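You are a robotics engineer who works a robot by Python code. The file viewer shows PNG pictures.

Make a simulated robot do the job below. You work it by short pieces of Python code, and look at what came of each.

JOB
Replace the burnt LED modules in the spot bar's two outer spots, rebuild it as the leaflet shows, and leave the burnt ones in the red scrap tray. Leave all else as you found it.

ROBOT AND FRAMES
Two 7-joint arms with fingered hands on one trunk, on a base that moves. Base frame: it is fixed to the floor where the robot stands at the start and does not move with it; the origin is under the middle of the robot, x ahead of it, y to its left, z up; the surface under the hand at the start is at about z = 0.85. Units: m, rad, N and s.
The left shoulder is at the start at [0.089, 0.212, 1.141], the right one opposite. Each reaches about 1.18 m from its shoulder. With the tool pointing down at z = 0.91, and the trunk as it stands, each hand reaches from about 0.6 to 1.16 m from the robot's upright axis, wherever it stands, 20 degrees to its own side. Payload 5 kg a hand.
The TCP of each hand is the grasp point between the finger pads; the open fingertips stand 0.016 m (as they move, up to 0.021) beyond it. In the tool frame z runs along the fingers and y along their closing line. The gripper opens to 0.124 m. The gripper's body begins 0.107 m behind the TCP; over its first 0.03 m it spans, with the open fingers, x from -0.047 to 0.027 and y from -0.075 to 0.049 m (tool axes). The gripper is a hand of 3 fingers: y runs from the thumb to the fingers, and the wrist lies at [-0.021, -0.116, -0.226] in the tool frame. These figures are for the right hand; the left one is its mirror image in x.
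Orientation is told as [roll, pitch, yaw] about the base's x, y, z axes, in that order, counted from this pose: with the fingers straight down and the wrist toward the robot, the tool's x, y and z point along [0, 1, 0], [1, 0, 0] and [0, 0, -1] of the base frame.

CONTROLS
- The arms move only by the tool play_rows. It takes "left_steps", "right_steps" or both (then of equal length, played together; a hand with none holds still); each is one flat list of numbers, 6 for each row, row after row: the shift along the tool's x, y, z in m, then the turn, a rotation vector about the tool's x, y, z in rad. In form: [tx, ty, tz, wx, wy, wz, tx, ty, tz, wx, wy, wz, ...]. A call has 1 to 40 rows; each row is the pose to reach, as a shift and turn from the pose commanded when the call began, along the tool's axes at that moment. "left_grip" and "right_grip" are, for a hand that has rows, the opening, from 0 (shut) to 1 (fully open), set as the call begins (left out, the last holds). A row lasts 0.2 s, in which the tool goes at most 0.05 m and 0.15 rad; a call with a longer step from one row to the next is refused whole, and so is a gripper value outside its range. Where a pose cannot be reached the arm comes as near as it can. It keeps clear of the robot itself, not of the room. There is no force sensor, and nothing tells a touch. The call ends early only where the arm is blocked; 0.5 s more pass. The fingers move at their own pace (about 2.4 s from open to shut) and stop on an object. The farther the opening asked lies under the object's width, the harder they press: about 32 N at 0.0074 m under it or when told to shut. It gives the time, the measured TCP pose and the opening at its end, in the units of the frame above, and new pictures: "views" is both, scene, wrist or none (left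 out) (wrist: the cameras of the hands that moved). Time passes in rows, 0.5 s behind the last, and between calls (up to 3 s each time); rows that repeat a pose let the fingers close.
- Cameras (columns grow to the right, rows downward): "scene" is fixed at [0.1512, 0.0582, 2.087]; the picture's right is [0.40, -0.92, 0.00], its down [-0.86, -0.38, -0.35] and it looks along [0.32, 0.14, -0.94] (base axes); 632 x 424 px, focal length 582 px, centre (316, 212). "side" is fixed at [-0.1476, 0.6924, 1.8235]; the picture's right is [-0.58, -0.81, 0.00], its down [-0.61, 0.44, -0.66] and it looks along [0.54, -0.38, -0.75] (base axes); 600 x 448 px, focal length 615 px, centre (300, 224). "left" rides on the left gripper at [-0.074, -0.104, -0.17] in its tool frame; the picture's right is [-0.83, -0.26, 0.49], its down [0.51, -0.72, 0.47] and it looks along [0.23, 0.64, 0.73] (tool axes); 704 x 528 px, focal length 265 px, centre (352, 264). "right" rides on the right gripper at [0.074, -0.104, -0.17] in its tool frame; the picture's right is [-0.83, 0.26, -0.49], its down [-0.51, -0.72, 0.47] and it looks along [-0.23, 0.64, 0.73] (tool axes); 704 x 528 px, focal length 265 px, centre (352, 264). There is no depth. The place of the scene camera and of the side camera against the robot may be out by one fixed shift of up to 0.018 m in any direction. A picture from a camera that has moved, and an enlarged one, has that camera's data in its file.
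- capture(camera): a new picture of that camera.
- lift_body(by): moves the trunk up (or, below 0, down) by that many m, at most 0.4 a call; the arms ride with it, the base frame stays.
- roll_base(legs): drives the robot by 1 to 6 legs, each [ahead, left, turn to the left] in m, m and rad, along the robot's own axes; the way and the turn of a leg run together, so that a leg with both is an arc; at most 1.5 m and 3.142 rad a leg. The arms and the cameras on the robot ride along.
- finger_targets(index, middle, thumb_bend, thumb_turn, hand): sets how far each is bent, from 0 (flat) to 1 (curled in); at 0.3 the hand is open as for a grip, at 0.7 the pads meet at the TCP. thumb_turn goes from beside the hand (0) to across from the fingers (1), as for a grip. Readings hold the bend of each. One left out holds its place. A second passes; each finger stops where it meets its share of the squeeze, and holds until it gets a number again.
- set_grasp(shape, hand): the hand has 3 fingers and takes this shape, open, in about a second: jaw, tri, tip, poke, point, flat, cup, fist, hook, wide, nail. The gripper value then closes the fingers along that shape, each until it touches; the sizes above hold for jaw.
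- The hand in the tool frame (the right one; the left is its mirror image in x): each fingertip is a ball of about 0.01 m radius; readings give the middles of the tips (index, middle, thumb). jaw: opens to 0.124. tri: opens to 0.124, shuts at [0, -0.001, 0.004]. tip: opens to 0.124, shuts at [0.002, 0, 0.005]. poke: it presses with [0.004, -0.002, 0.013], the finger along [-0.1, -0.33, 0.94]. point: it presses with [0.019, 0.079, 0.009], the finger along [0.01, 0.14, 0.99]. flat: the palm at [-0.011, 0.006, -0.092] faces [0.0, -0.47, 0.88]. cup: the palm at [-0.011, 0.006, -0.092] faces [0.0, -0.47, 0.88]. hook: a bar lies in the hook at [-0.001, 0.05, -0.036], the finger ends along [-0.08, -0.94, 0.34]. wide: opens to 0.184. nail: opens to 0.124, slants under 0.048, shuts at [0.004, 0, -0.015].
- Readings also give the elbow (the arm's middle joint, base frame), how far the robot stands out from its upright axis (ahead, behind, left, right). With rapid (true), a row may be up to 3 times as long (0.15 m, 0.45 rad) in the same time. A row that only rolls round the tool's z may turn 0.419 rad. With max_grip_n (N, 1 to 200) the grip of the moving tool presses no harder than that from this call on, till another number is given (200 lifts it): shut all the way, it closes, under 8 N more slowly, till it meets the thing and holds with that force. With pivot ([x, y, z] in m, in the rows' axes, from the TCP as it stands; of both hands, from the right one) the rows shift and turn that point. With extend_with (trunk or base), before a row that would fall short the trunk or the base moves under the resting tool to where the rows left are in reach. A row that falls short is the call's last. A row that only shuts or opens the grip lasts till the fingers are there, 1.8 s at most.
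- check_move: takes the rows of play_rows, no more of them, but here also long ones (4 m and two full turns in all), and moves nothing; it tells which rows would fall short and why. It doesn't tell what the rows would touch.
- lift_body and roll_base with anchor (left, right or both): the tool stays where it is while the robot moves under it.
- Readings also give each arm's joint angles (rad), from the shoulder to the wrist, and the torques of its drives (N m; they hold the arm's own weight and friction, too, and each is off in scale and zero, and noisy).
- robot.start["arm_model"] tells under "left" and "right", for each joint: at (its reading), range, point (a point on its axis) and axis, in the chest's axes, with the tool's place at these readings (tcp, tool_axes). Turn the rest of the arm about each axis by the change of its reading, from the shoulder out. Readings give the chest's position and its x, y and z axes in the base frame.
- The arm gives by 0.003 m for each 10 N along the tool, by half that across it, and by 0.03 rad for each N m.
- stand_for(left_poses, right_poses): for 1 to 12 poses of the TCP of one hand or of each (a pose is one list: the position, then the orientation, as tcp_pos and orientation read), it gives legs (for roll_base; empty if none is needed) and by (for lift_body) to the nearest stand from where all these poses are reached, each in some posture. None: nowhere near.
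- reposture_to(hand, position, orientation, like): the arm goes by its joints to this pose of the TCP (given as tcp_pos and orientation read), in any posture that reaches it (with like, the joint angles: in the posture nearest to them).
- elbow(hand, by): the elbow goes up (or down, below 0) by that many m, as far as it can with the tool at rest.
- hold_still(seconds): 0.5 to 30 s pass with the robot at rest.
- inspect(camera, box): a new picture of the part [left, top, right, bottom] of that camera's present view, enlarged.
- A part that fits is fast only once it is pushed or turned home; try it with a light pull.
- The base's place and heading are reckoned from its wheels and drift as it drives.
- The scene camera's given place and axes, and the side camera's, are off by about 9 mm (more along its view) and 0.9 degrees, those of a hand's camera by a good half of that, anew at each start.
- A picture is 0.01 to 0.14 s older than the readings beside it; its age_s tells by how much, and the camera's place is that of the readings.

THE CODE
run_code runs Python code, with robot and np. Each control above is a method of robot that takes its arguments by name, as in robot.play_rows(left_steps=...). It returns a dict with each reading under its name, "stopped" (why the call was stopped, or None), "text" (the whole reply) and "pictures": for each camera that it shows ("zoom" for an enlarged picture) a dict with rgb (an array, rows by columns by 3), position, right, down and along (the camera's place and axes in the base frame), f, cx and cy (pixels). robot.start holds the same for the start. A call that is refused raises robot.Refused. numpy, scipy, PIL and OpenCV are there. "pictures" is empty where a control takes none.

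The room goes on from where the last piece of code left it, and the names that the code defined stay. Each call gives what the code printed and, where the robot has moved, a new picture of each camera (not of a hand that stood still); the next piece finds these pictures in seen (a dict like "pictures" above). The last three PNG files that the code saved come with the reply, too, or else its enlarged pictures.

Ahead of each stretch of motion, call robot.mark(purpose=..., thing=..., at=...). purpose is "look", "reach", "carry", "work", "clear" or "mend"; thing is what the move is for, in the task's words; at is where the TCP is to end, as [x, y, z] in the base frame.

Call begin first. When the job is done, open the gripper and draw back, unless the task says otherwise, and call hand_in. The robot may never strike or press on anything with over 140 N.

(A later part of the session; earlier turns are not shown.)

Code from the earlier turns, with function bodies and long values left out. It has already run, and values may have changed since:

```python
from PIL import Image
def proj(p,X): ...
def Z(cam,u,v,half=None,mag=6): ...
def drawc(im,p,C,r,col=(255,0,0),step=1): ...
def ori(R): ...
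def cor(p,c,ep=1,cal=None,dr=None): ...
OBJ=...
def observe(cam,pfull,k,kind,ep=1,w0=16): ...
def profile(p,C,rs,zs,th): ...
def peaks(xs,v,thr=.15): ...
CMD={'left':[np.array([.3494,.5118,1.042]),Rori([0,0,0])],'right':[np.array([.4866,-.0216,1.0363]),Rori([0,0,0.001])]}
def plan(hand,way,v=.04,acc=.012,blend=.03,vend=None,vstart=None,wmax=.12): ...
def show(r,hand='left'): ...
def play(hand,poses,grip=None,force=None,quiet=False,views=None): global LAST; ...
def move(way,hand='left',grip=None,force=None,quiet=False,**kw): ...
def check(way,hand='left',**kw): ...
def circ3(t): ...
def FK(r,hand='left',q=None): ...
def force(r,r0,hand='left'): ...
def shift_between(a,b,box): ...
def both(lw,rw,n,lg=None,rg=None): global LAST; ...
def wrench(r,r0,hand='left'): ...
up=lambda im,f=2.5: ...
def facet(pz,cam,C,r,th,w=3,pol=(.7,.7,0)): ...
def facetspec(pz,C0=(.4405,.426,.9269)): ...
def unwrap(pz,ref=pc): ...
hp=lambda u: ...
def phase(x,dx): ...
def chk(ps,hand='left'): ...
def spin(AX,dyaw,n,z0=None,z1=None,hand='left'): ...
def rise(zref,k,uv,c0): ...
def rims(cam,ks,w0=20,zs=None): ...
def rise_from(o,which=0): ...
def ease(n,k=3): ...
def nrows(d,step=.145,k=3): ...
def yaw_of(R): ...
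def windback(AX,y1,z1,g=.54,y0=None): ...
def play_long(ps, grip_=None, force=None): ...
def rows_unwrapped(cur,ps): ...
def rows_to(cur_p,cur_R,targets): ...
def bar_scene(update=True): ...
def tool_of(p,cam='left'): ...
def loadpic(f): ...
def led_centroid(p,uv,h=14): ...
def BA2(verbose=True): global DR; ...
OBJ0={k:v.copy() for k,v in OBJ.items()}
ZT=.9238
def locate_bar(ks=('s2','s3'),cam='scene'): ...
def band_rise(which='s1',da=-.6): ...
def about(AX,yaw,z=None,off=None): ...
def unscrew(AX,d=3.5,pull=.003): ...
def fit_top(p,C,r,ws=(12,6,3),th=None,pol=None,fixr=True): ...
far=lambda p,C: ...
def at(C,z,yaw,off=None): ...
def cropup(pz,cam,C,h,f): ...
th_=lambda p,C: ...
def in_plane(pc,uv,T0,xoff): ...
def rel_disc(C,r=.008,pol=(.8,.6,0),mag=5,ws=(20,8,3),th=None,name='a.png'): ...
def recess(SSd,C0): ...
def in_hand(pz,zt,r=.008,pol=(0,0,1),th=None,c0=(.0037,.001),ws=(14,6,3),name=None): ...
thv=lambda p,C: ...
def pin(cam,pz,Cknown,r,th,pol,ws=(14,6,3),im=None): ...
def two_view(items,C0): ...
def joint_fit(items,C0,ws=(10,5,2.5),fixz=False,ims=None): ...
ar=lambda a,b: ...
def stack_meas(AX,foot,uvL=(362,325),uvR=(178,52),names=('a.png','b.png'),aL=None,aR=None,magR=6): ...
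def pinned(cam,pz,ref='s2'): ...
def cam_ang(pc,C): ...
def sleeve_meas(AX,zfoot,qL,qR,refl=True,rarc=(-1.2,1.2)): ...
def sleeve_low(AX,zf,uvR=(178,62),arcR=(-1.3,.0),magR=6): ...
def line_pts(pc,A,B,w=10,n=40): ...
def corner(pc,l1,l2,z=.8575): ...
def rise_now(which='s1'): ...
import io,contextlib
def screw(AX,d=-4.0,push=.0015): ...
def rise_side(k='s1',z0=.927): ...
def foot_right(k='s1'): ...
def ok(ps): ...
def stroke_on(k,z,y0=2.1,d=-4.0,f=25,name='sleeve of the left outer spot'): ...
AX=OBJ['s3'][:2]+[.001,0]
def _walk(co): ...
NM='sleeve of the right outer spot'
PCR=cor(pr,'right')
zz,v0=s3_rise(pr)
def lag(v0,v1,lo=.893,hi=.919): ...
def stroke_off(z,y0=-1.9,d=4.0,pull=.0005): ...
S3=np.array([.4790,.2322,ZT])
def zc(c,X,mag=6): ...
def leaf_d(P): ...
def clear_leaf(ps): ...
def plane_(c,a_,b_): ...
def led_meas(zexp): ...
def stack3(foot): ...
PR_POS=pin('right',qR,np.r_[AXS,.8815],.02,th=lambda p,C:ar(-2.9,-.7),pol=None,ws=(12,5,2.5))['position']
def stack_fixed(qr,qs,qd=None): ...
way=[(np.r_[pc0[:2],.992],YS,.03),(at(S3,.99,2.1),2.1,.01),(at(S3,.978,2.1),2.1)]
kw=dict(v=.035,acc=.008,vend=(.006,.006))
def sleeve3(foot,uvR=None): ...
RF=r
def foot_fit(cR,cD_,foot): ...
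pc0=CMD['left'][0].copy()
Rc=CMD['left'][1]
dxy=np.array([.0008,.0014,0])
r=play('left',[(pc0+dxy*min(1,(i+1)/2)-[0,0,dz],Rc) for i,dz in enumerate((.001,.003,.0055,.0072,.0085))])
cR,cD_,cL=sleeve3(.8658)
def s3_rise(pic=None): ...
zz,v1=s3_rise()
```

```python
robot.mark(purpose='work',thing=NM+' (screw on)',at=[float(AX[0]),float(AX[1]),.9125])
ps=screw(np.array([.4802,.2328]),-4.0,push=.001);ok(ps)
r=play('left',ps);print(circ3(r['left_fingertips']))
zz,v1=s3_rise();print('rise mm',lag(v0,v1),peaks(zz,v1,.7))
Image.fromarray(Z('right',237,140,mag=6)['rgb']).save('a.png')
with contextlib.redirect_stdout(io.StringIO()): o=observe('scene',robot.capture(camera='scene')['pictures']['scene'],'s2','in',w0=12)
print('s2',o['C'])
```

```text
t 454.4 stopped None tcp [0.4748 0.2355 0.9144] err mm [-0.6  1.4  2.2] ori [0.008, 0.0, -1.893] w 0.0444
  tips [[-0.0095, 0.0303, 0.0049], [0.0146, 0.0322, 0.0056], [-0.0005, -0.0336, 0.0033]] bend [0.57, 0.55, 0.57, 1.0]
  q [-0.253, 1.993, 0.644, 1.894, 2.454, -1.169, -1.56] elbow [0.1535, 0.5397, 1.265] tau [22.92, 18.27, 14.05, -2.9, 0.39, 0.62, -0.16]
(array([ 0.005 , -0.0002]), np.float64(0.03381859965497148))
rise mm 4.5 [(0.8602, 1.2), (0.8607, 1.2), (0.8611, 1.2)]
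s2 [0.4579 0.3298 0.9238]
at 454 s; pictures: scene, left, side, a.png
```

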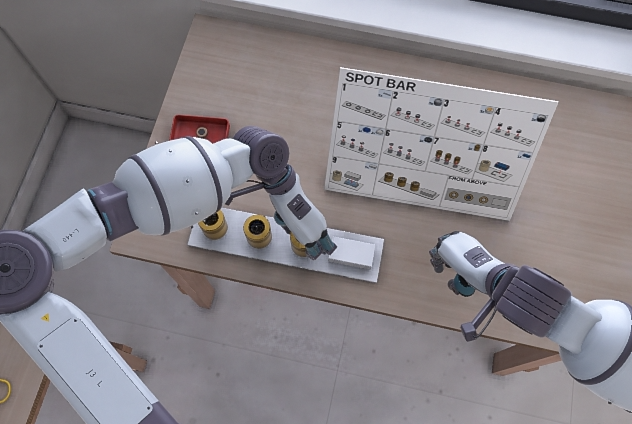

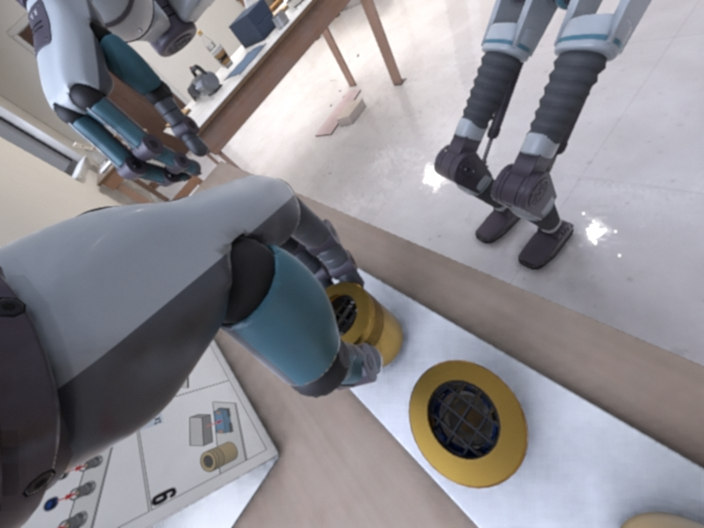

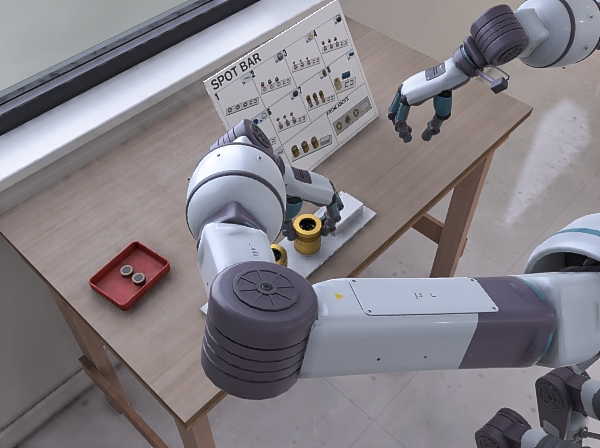

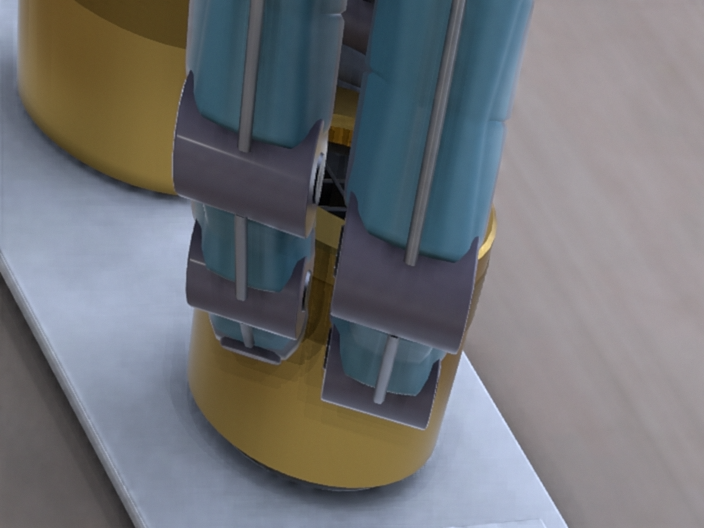

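```python
OBJ['s3']=np.array([.4791,.2322,.9238]);_=rise_side('s3',.9285)
```

```text
s3 side: rise mm 4.59 miss mm [0.01 0.02] fit 0.01
at 454 s; pictures: b.png
```

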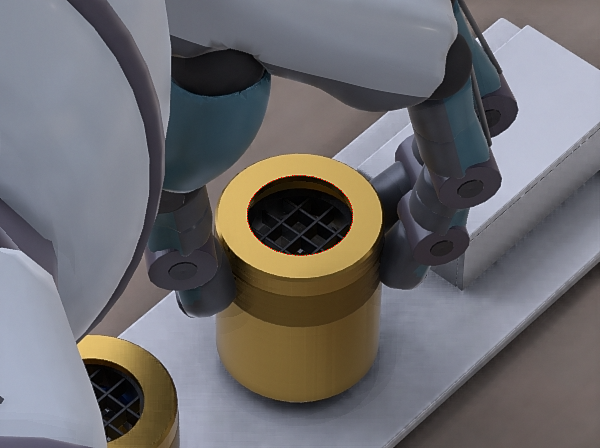

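```python
for i,z_ in enumerate((.9145,.9135,.912)):
    r=stroke_on('s3',z_,y0=2.1,d=-4.0,name=NM)
    rr=rise_side('s3',ZT+.0046-.00127*(i+1))
    if abs(rr-(.00459-.001273*(i+1)))>.0005: print('unexpected');break
with contextlib.redirect_stdout(io.StringIO()): o=observe('scene',robot.capture(camera='scene')['pictures']['scene'],'s2','in',w0=12)
print('s2',o['C'])
```

```text
grip (array([0.0042, 0.0004]), np.float64(0.03418976946963097)) [-0.159, 2.557, 0.45, 2.037, 1.958, -1.487, 3.009]
t 470.2 stopped None tcp [0.4755 0.2337 0.9137] err mm [-0.7 -0.   1.7] ori [0.008, -0.001, -1.898] w 0.0443
  tips [[-0.0091, 0.0303, 0.0058], [0.0153, 0.0334, 0.0048], [0.0005, -0.0347, 0.0037]] bend [0.56, 0.55, 0.57, 1.0]
  q [-0.267, 1.986, 0.667, 1.894, 2.445, -1.176, -1.553] elbow [0.1576, 0.5431, 1.2622] tau [22.87, 18.51, 14.96, -1.06, 1.36, 0.99, -0.14]
s3 side: rise mm 3.33 miss mm [-0.01 -0.01] fit 0.01
grip (array([ 0.0038, -0.    ]), np.float64(0.035552173327681846)) [-0.162, 2.553, 0.454, 2.037, 1.955, -1.489, 3.011]
t 485.7 stopped None tcp [0.4756 0.2338 0.9116] err mm [-0.6  0.1  0.6] ori [0.008, 0.0, -1.896] w 0.0443
  tips [[-0.0094, 0.0313, 0.0047], [0.0159, 0.0322, 0.0049], [-0.0011, -0.0345, 0.0025]] bend [0.56, 0.56, 0.57, 1.0]
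  q [-0.271, 1.99, 0.665, 1.892, 2.443, -1.173, -1.557] elbow [0.1582, 0.5383, 1.2611] tau [23.2, 18.3, 14.61, -0.3, 1.56, -0.23, 0.06]
s3 side: rise mm 2.06 miss mm [-0.01 -0.01] fit 0.01
grip (array([0.0058, 0.0006]), np.float64(0.034648913802077165)) [-0.164, 2.557, 0.45, 2.039, 1.951, -1.482, 3.012]
t 501.3 stopped None tcp [0.474  0.2329 0.9094] err mm [-2.2 -0.8 -0.1] ori [0.003, 0.0, -1.897] w 0.0439
  tips [[-0.0081, 0.0313, 0.0044], [0.0155, 0.0322, 0.0047], [-0.002, -0.0346, 0.0033]] bend [0.56, 0.56, 0.57, 1.0]
  q [-0.276, 1.991, 0.665, 1.892, 2.445, -1.173, -1.56] elbow [0.1601, 0.5419, 1.2611] tau [23.95, 19.09, 15.6, -1.69, 1.45, 0.37, -0.11]
s3 side: rise mm 0.82 miss mm [-0.01 -0.01] fit 0.02
s2 [0.4579 0.3298 0.9238]
at 501 s; pictures: scene, left, side, b.png
```

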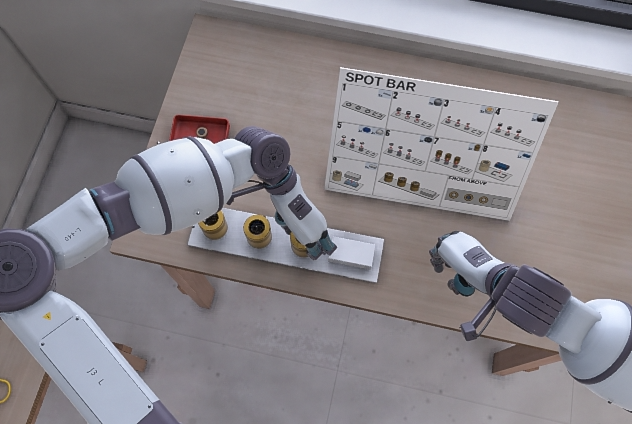

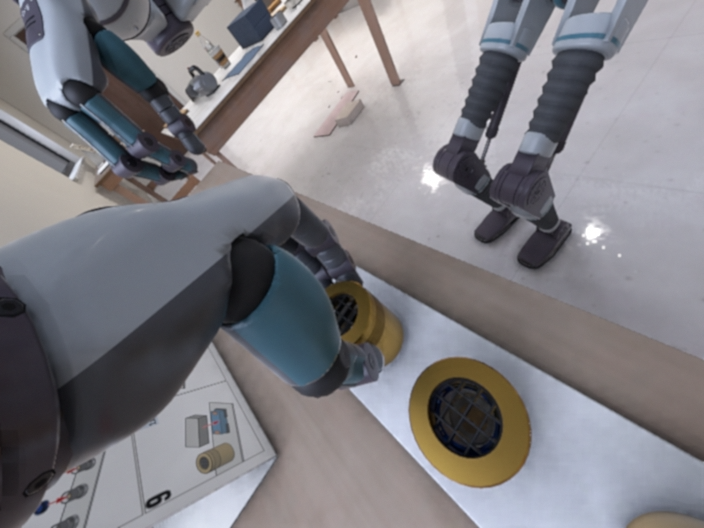

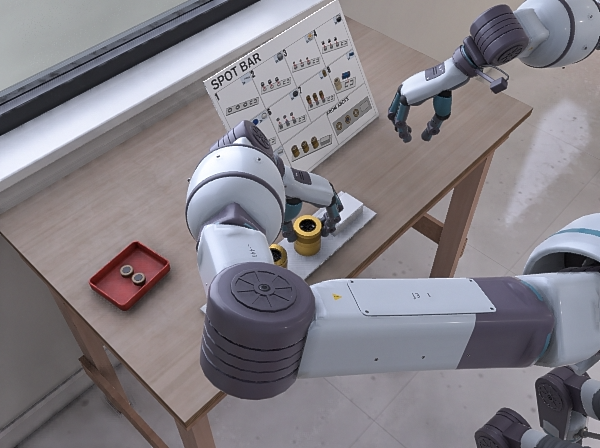

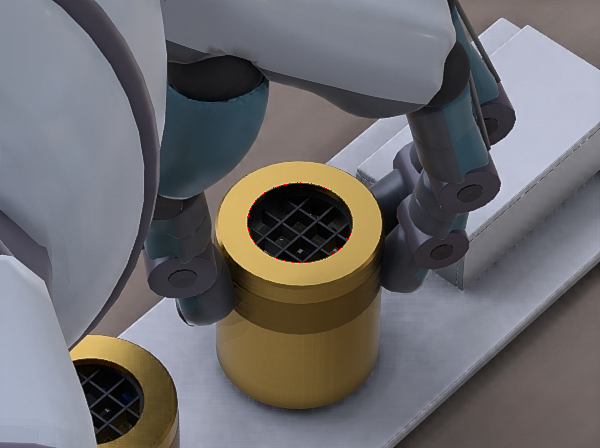

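```python
r=stroke_on('s3',.9105,y0=1.25,d=-2.65,name=NM);RN=r
rr=rise_side('s3',ZT+.0001)
```

```text
grip (array([0.005 , 0.0004]), np.float64(0.0348370512509247)) [-0.18, 2.306, 0.588, 2.286, 1.358, -1.517, 2.512]
t 514.3 stopped None tcp [0.4742 0.232  0.9099] err mm [-1.7  0.3  1.4] ori [0.001, -0.004, -1.396] w 0.0439
  tips [[-0.0079, 0.0315, 0.0051], [0.0155, 0.0322, 0.0052], [-0.0005, -0.0341, 0.0032]] bend [0.56, 0.55, 0.57, 1.0]
  q [-0.101, 1.874, 0.524, 2.019, 2.286, -0.902, -1.063] elbow [0.1001, 0.5642, 1.2427] tau [19.84, 22.94, 15.47, -1.23, 1.0, 1.22, -0.16]
s3 side: rise mm -0.03 miss mm [-0.01 -0.01] fit 0.02
at 514 s; pictures: scene, left, side, b.png
```

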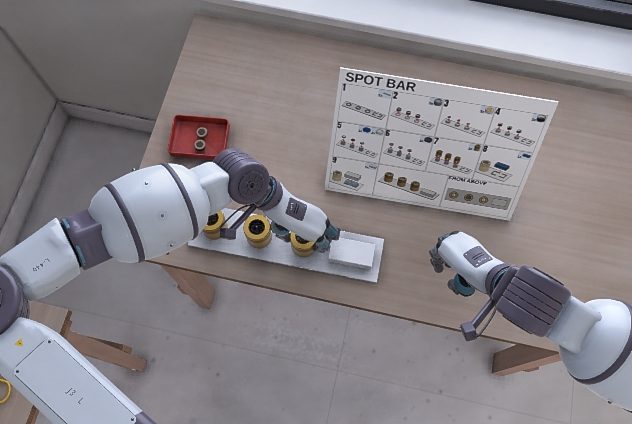

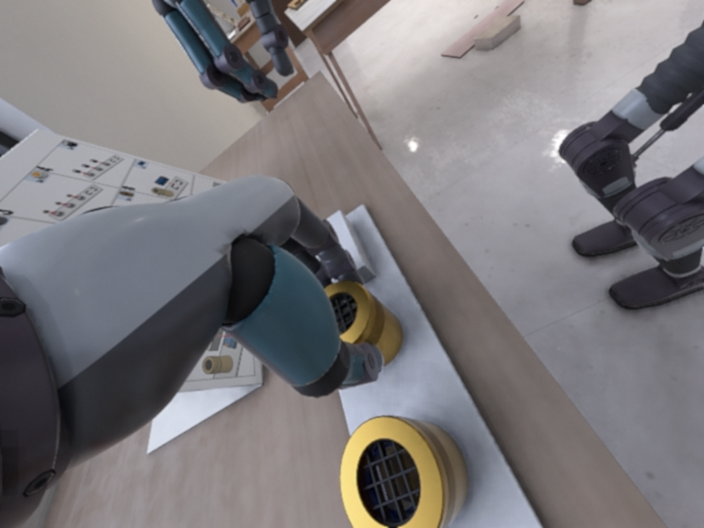

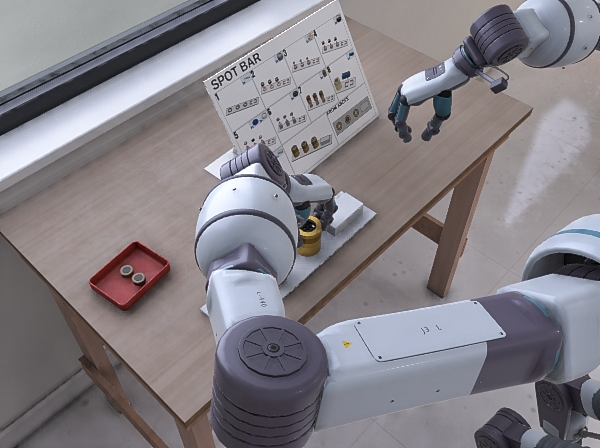

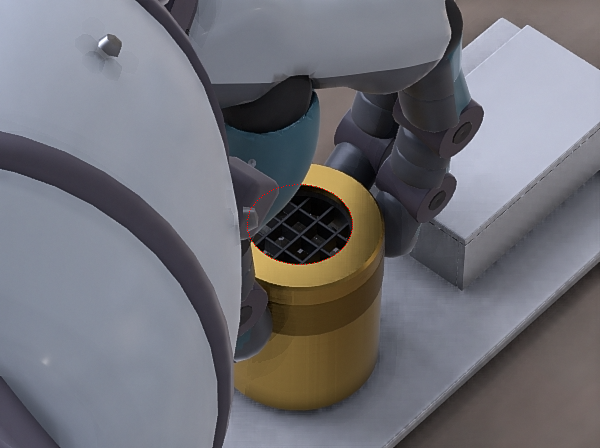

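```python
robot.mark(purpose='work',thing=NM+' (tighten)',at=[float(AX[0]),float(AX[1]),.9085])
ps=spin(AX,-.37,6);ok(ps)
r=play('left',ps,quiet=True);print(r['left_orientation'],yaw_of(CMD['left'][1]),r['left_tcp_pos'],r['left_fingertips'],r['left_joint torques'],np.round(wrench(r,RN),2))
rr=rise_side('s3',ZT)
with contextlib.redirect_stdout(io.StringIO()): o=observe('scene',robot.capture(camera='scene')['pictures']['scene'],'s2','in',w0=12)
print('s2',o['C'])
```

```text
[0.003, 0.002, -1.754] -1.7699999999999996 [0.4751, 0.2325, 0.9084] [[-0.0066, 0.0313, 0.0052], [0.0155, 0.0322, 0.0052], [-0.0027, -0.0335, 0.0027]] [22.91, 19.67, 14.82, -1.37, 0.75, -0.2, -0.43] [-8.52  8.4   5.69 -0.74 -1.25  0.22]
s3 side: rise mm -0.12 miss mm [-0. -0.] fit 0.04
s2 [0.4579 0.3298 0.9238]
at 516 s; pictures: scene, left, side, b.png
```

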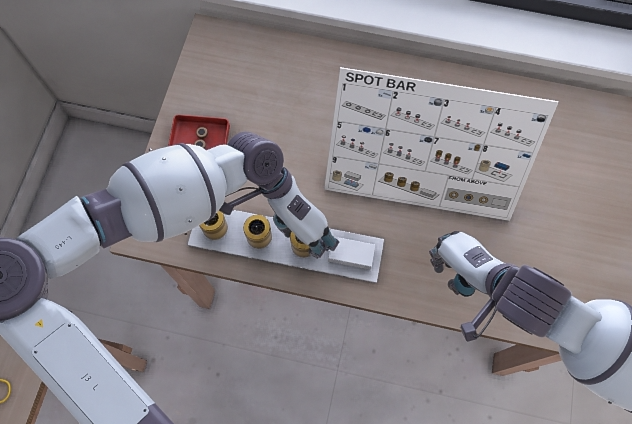

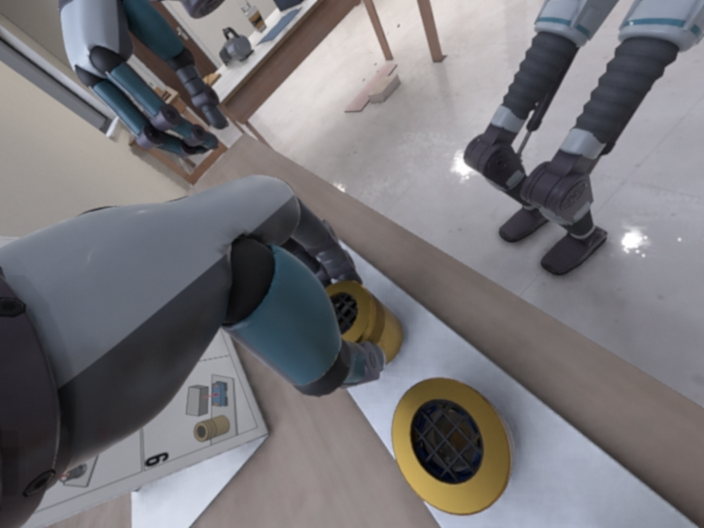

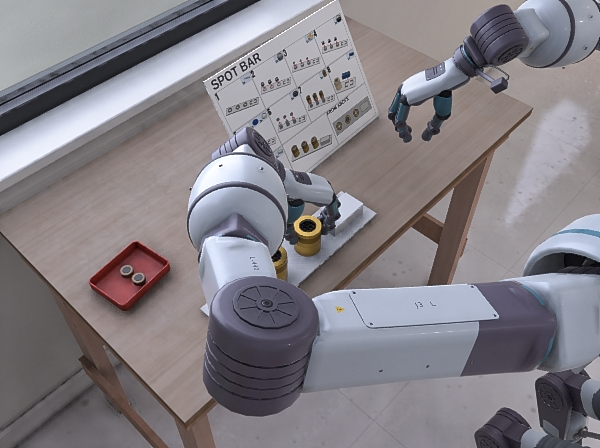

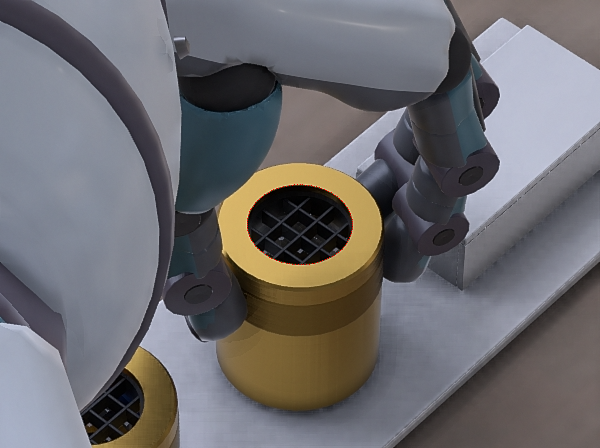

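```python
ps=spin(AX,-.10,3);ok(ps)
r=play('left',ps,quiet=True);print(r['left_orientation'],yaw_of(CMD['left'][1]),r['left_tcp_pos'],r['left_fingertips'],r['left_joint torques'])
for _ in range(2): rr=rise_side('s3',ZT)
with contextlib.redirect_stdout(io.StringIO()): o=observe('scene',robot.capture(camera='scene')['pictures']['scene'],'s2','in',w0=12)
print('s2',o['C'])
```

```text
[0.008, 0.001, -1.843] -1.8699999999999992 [0.4747, 0.2326, 0.9083] [[-0.0087, 0.0317, 0.0055], [0.0155, 0.0322, 0.0052], [-0.004, -0.0338, 0.0031]] [23.91, 19.04, 14.8, -0.61, 0.76, -0.07, -0.7]
s3 side: rise mm -0.1 miss mm [-0. -0.] fit 0.05
s3 side: rise mm -0.11 miss mm [0. 0.] fit 0.04
s2 [0.458  0.3298 0.9238]
at 517 s; pictures: scene, left, side, b.png
```

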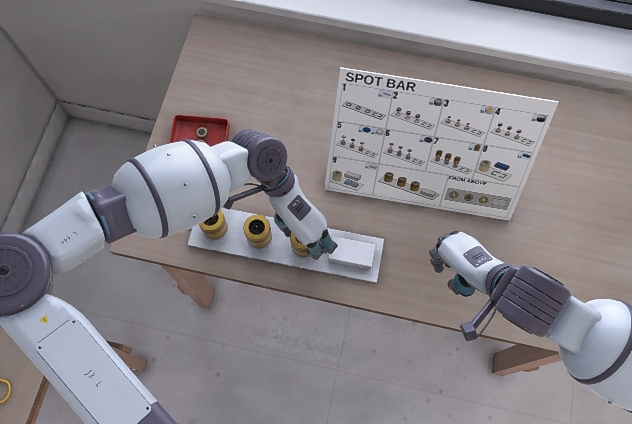

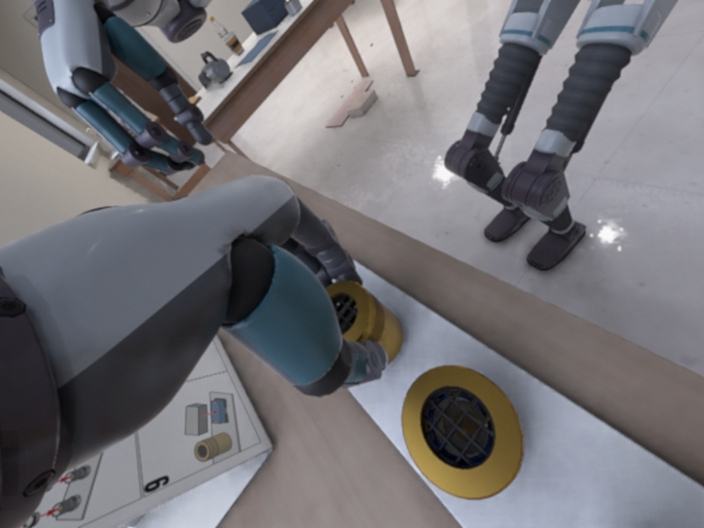

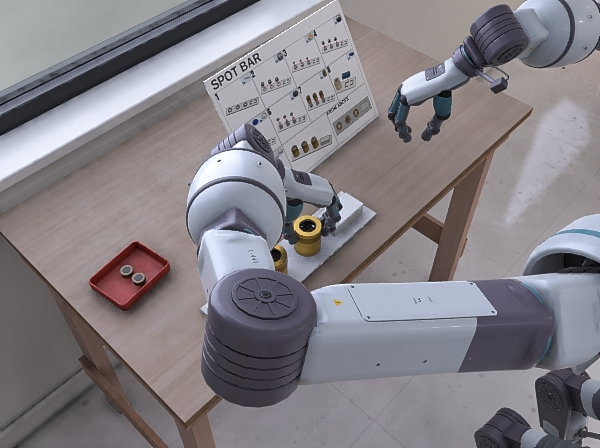

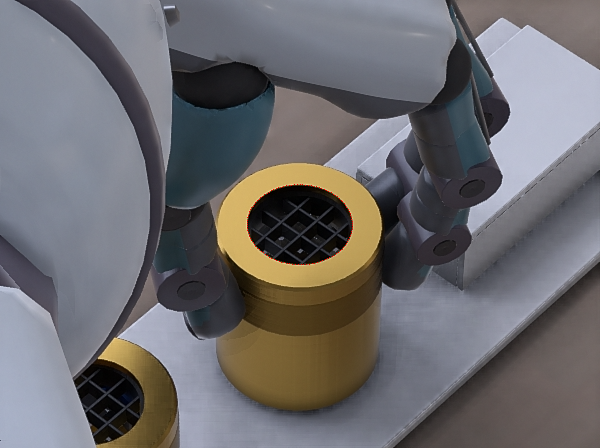

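```python
RB_=r
robot.mark(purpose='work',thing=NM+' (light pull check)',at=[float(AX[0]),float(AX[1]),.9115])
z_=CMD['left'][0][2];ps=spin(AX,.04,2,z1=z_+.003)
r=play('left',ps,quiet=True);print(r['left_orientation'],r['left_tcp_pos'],CMD['left'][0],r['left_fingertips'],np.round(force(r,RB_),1))
rr=rise_side('s3',ZT)
```

```text
[0.001, -0.004, -1.804] [0.4737, 0.2338, 0.9099] [0.4761 0.2335 0.9115] [[-0.0077, 0.0303, 0.0048], [0.0155, 0.0322, 0.0052], [-0.0022, -0.0342, 0.0041]] [ 1.6 -0.6  6.6]
s3 side: rise mm -0.09 miss mm [0. 0.] fit 0.03
at 518 s; pictures: scene, side, b.png
```

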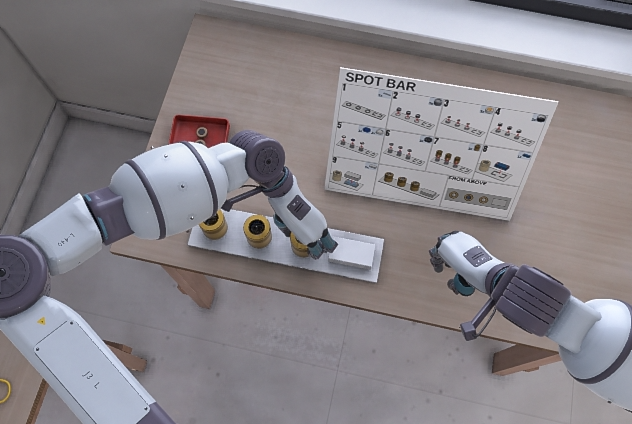

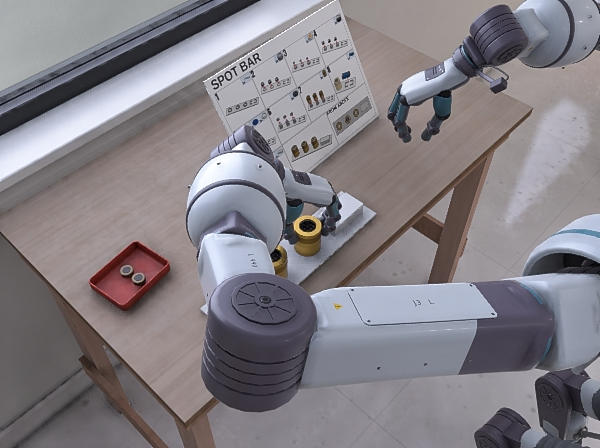

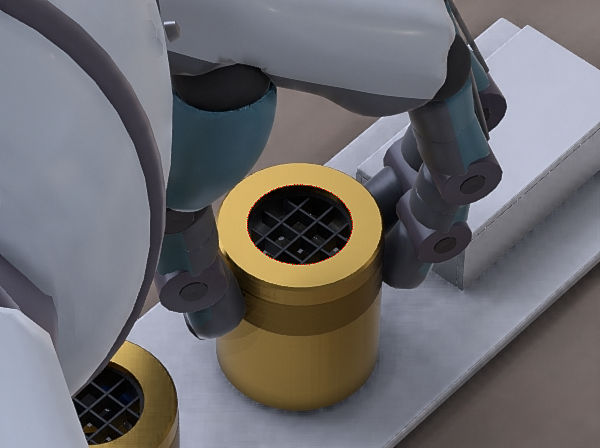

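```python
END=np.array([.38,.56,1.06])
robot.mark(purpose='clear',thing=NM,at=[float(x) for x in END])
p0=CMD['left'][0].copy();p0[2]=.9095;Rc=CMD['left'][1]
ps=[(p0,Rc)]*3+[(p0+[0,0,dz],Rc) for dz in(.004,.014,.03,.05,.065)]
sv=[CMD['left'][0].copy(),Rc.copy()];CMD['left']=[ps[-1][0],Rc]
p2=plan('left',[(np.r_[p0[:2]+[-.005,.02],1.02],yaw_of(Rc),.04),(END,-.5)],v=.04,acc=.01);CMD['left']=sv
print(len(p2),clear_leaf(p2));ok(ps+p2)
r=play('left',ps,grip=.54,quiet=True);print(r['left_gripper_width'])
r=robot.play_rows(left_steps=rows_to(*CMD['left'],p2),right_steps=[0.]*(6*len(p2)),left_grip=1.0,right_grip=1.0,max_grip_n=200)
CMD['left']=[np.array(p2[-1][0]),p2[-1][1]];LAST=r
print(r['stopped'],r['left_tcp_pos'],r['left_gripper_width'],r['right_tcp_pos'],r['right_gripper_width'])
```

```text
19 (0.164, 0, 2)
0.0668
None [0.3779, 0.5593, 1.0604] 0.1178 [0.4992, -0.06, 0.9998] 0.1155
at 524 s; pictures: scene, right, left, side
```

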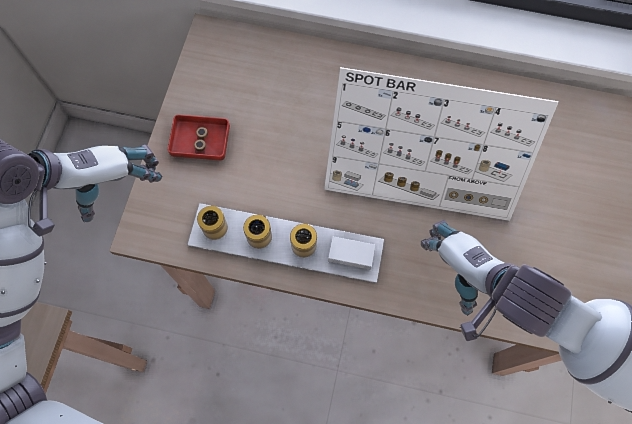

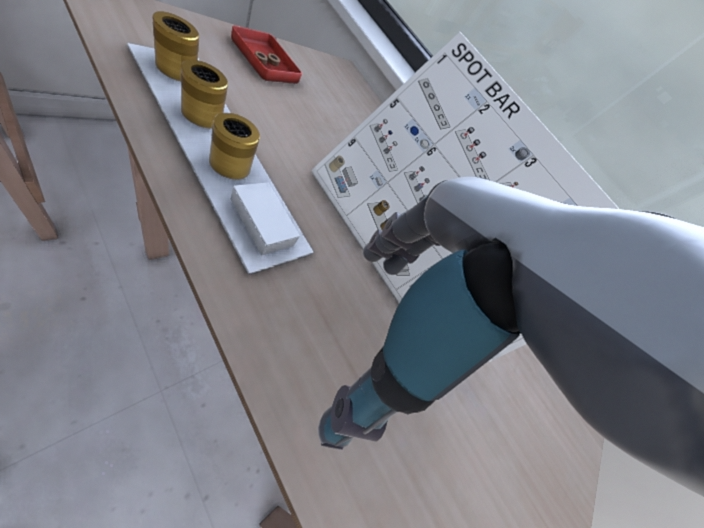

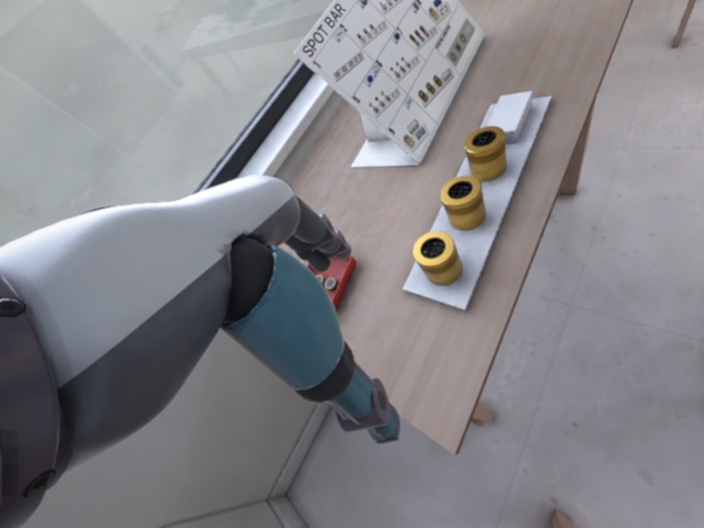

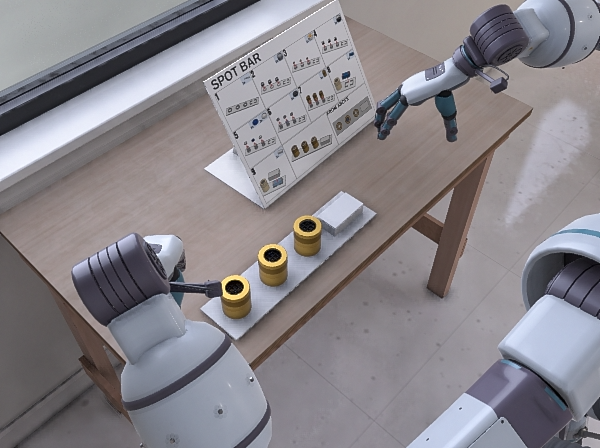

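```python
with contextlib.redirect_stdout(io.StringIO()): x=locate_bar(ks=('s1','s2','s3'))
for k in('s1','s2','s3'): print(k,OBJ[k],'moved mm',np.round((OBJ[k]-OBJ0[k])*1e3,1));_=rise_side(k,ZT)
im=Z('scene',257,232,mag=4.2)['rgb'].astype(float);Image.fromarray((255*(im/255)**.55).astype(np.uint8)).resize((1264,848),Image.BICUBIC).save('a.png')
Image.fromarray(Z('scene',200,137,mag=6)['rgb']).save('b.png')
Image.fromarray(Z('scene',440,145,mag=2.5)['rgb']).resize((1264,848),Image.BICUBIC).save('c.png')
```

```text
s1 [0.4369 0.4275 0.9238] moved mm [-7.6  0.   0. ]
s1 side: rise mm -0.08 miss mm [-0.02 -0.03] fit 0.03
s2 [0.458  0.3298 0.9238] moved mm [-5.5  0.5  0. ]
s2 side: rise mm -0.03 miss mm [0.   0.01] fit 0.01
s3 [0.479  0.2322 0.9238] moved mm [-3.4  0.9  0.1]
s3 side: rise mm -0.05 miss mm [0.04 0.05] fit 0.03
at 530 s; pictures: a.png, b.png, c.png
```

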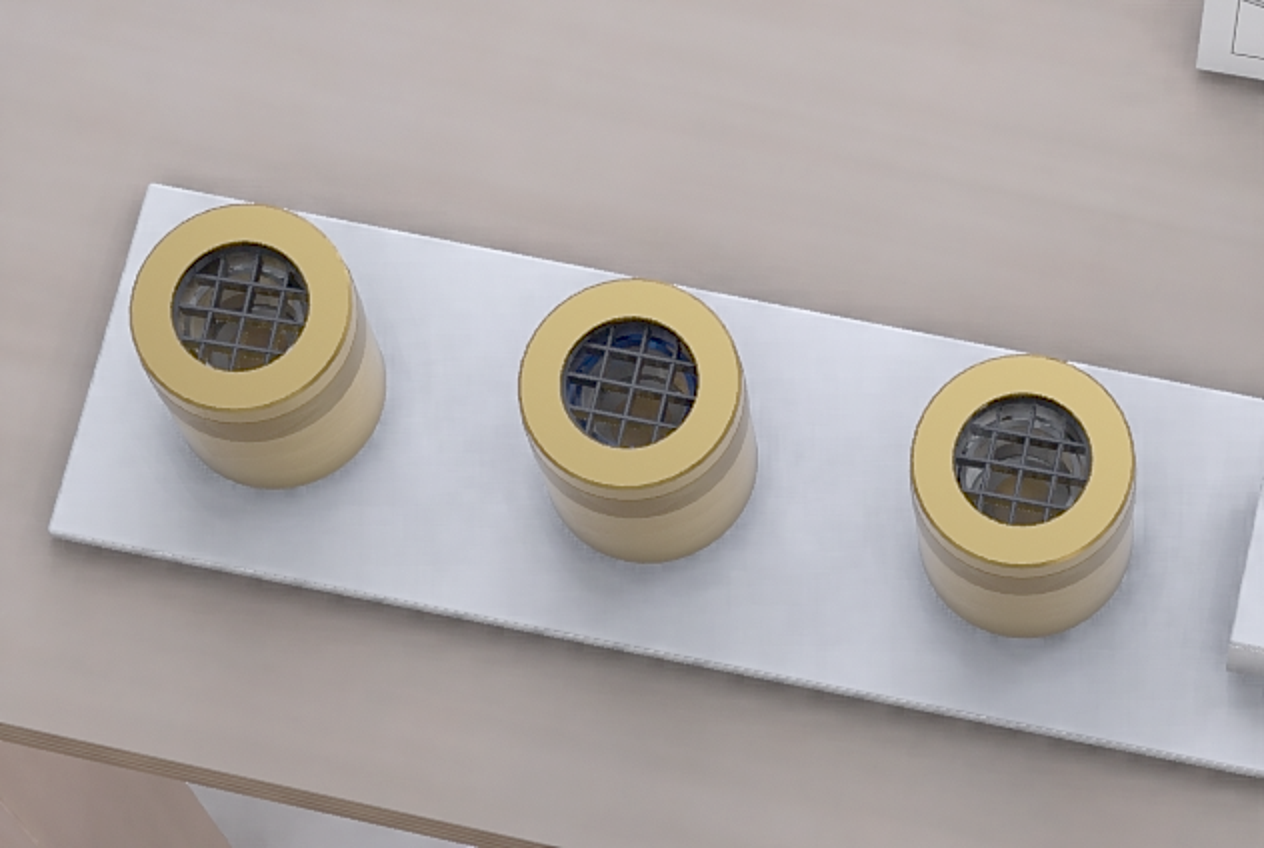

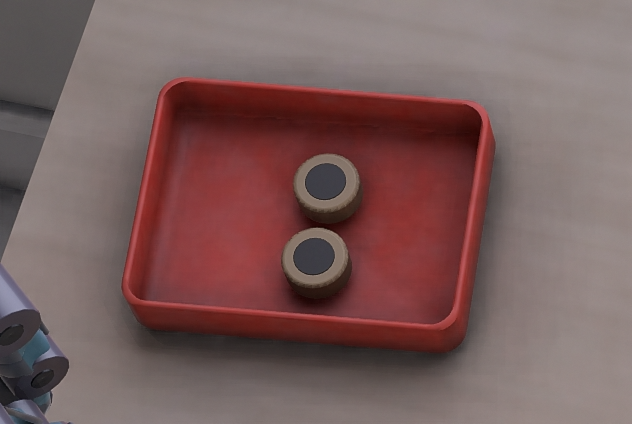

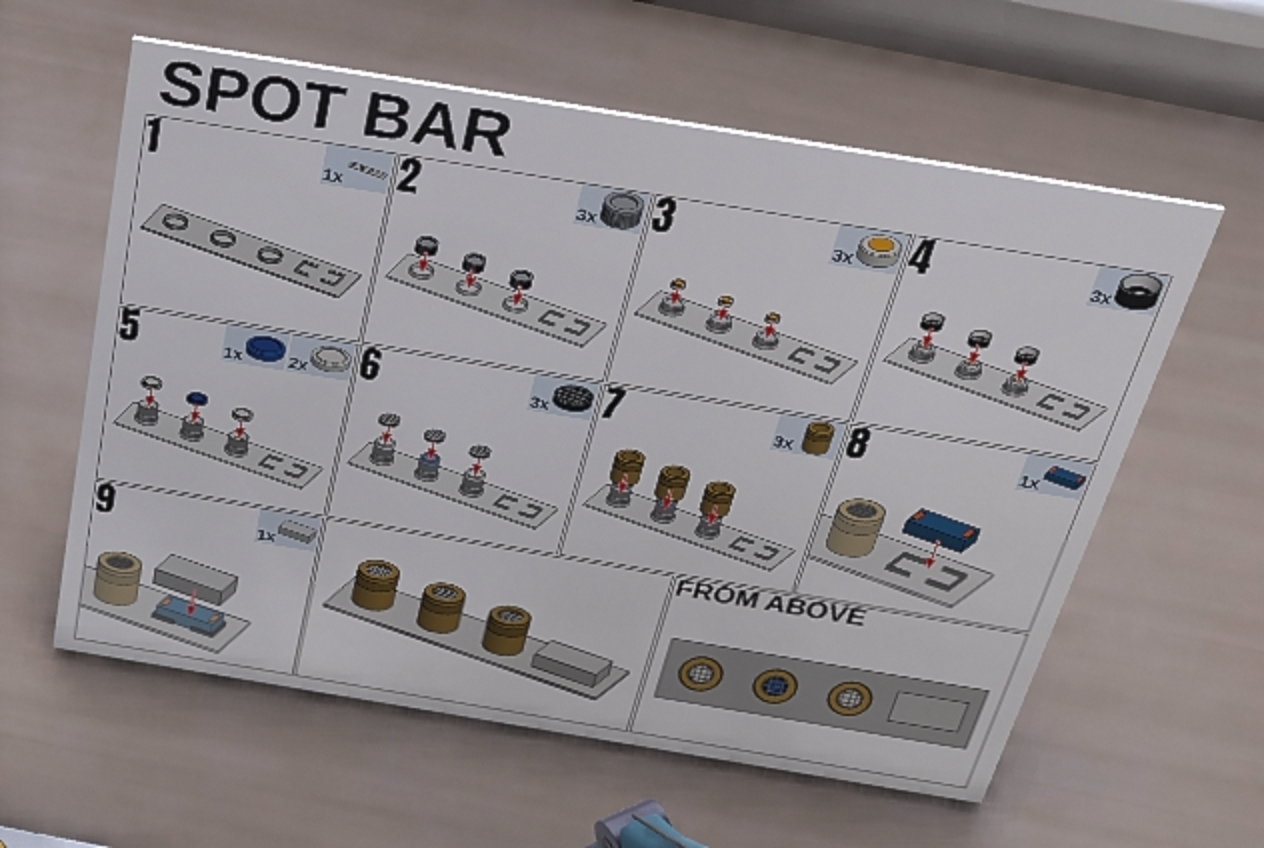

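Request:
hand_in()

```text
Handed in.
```

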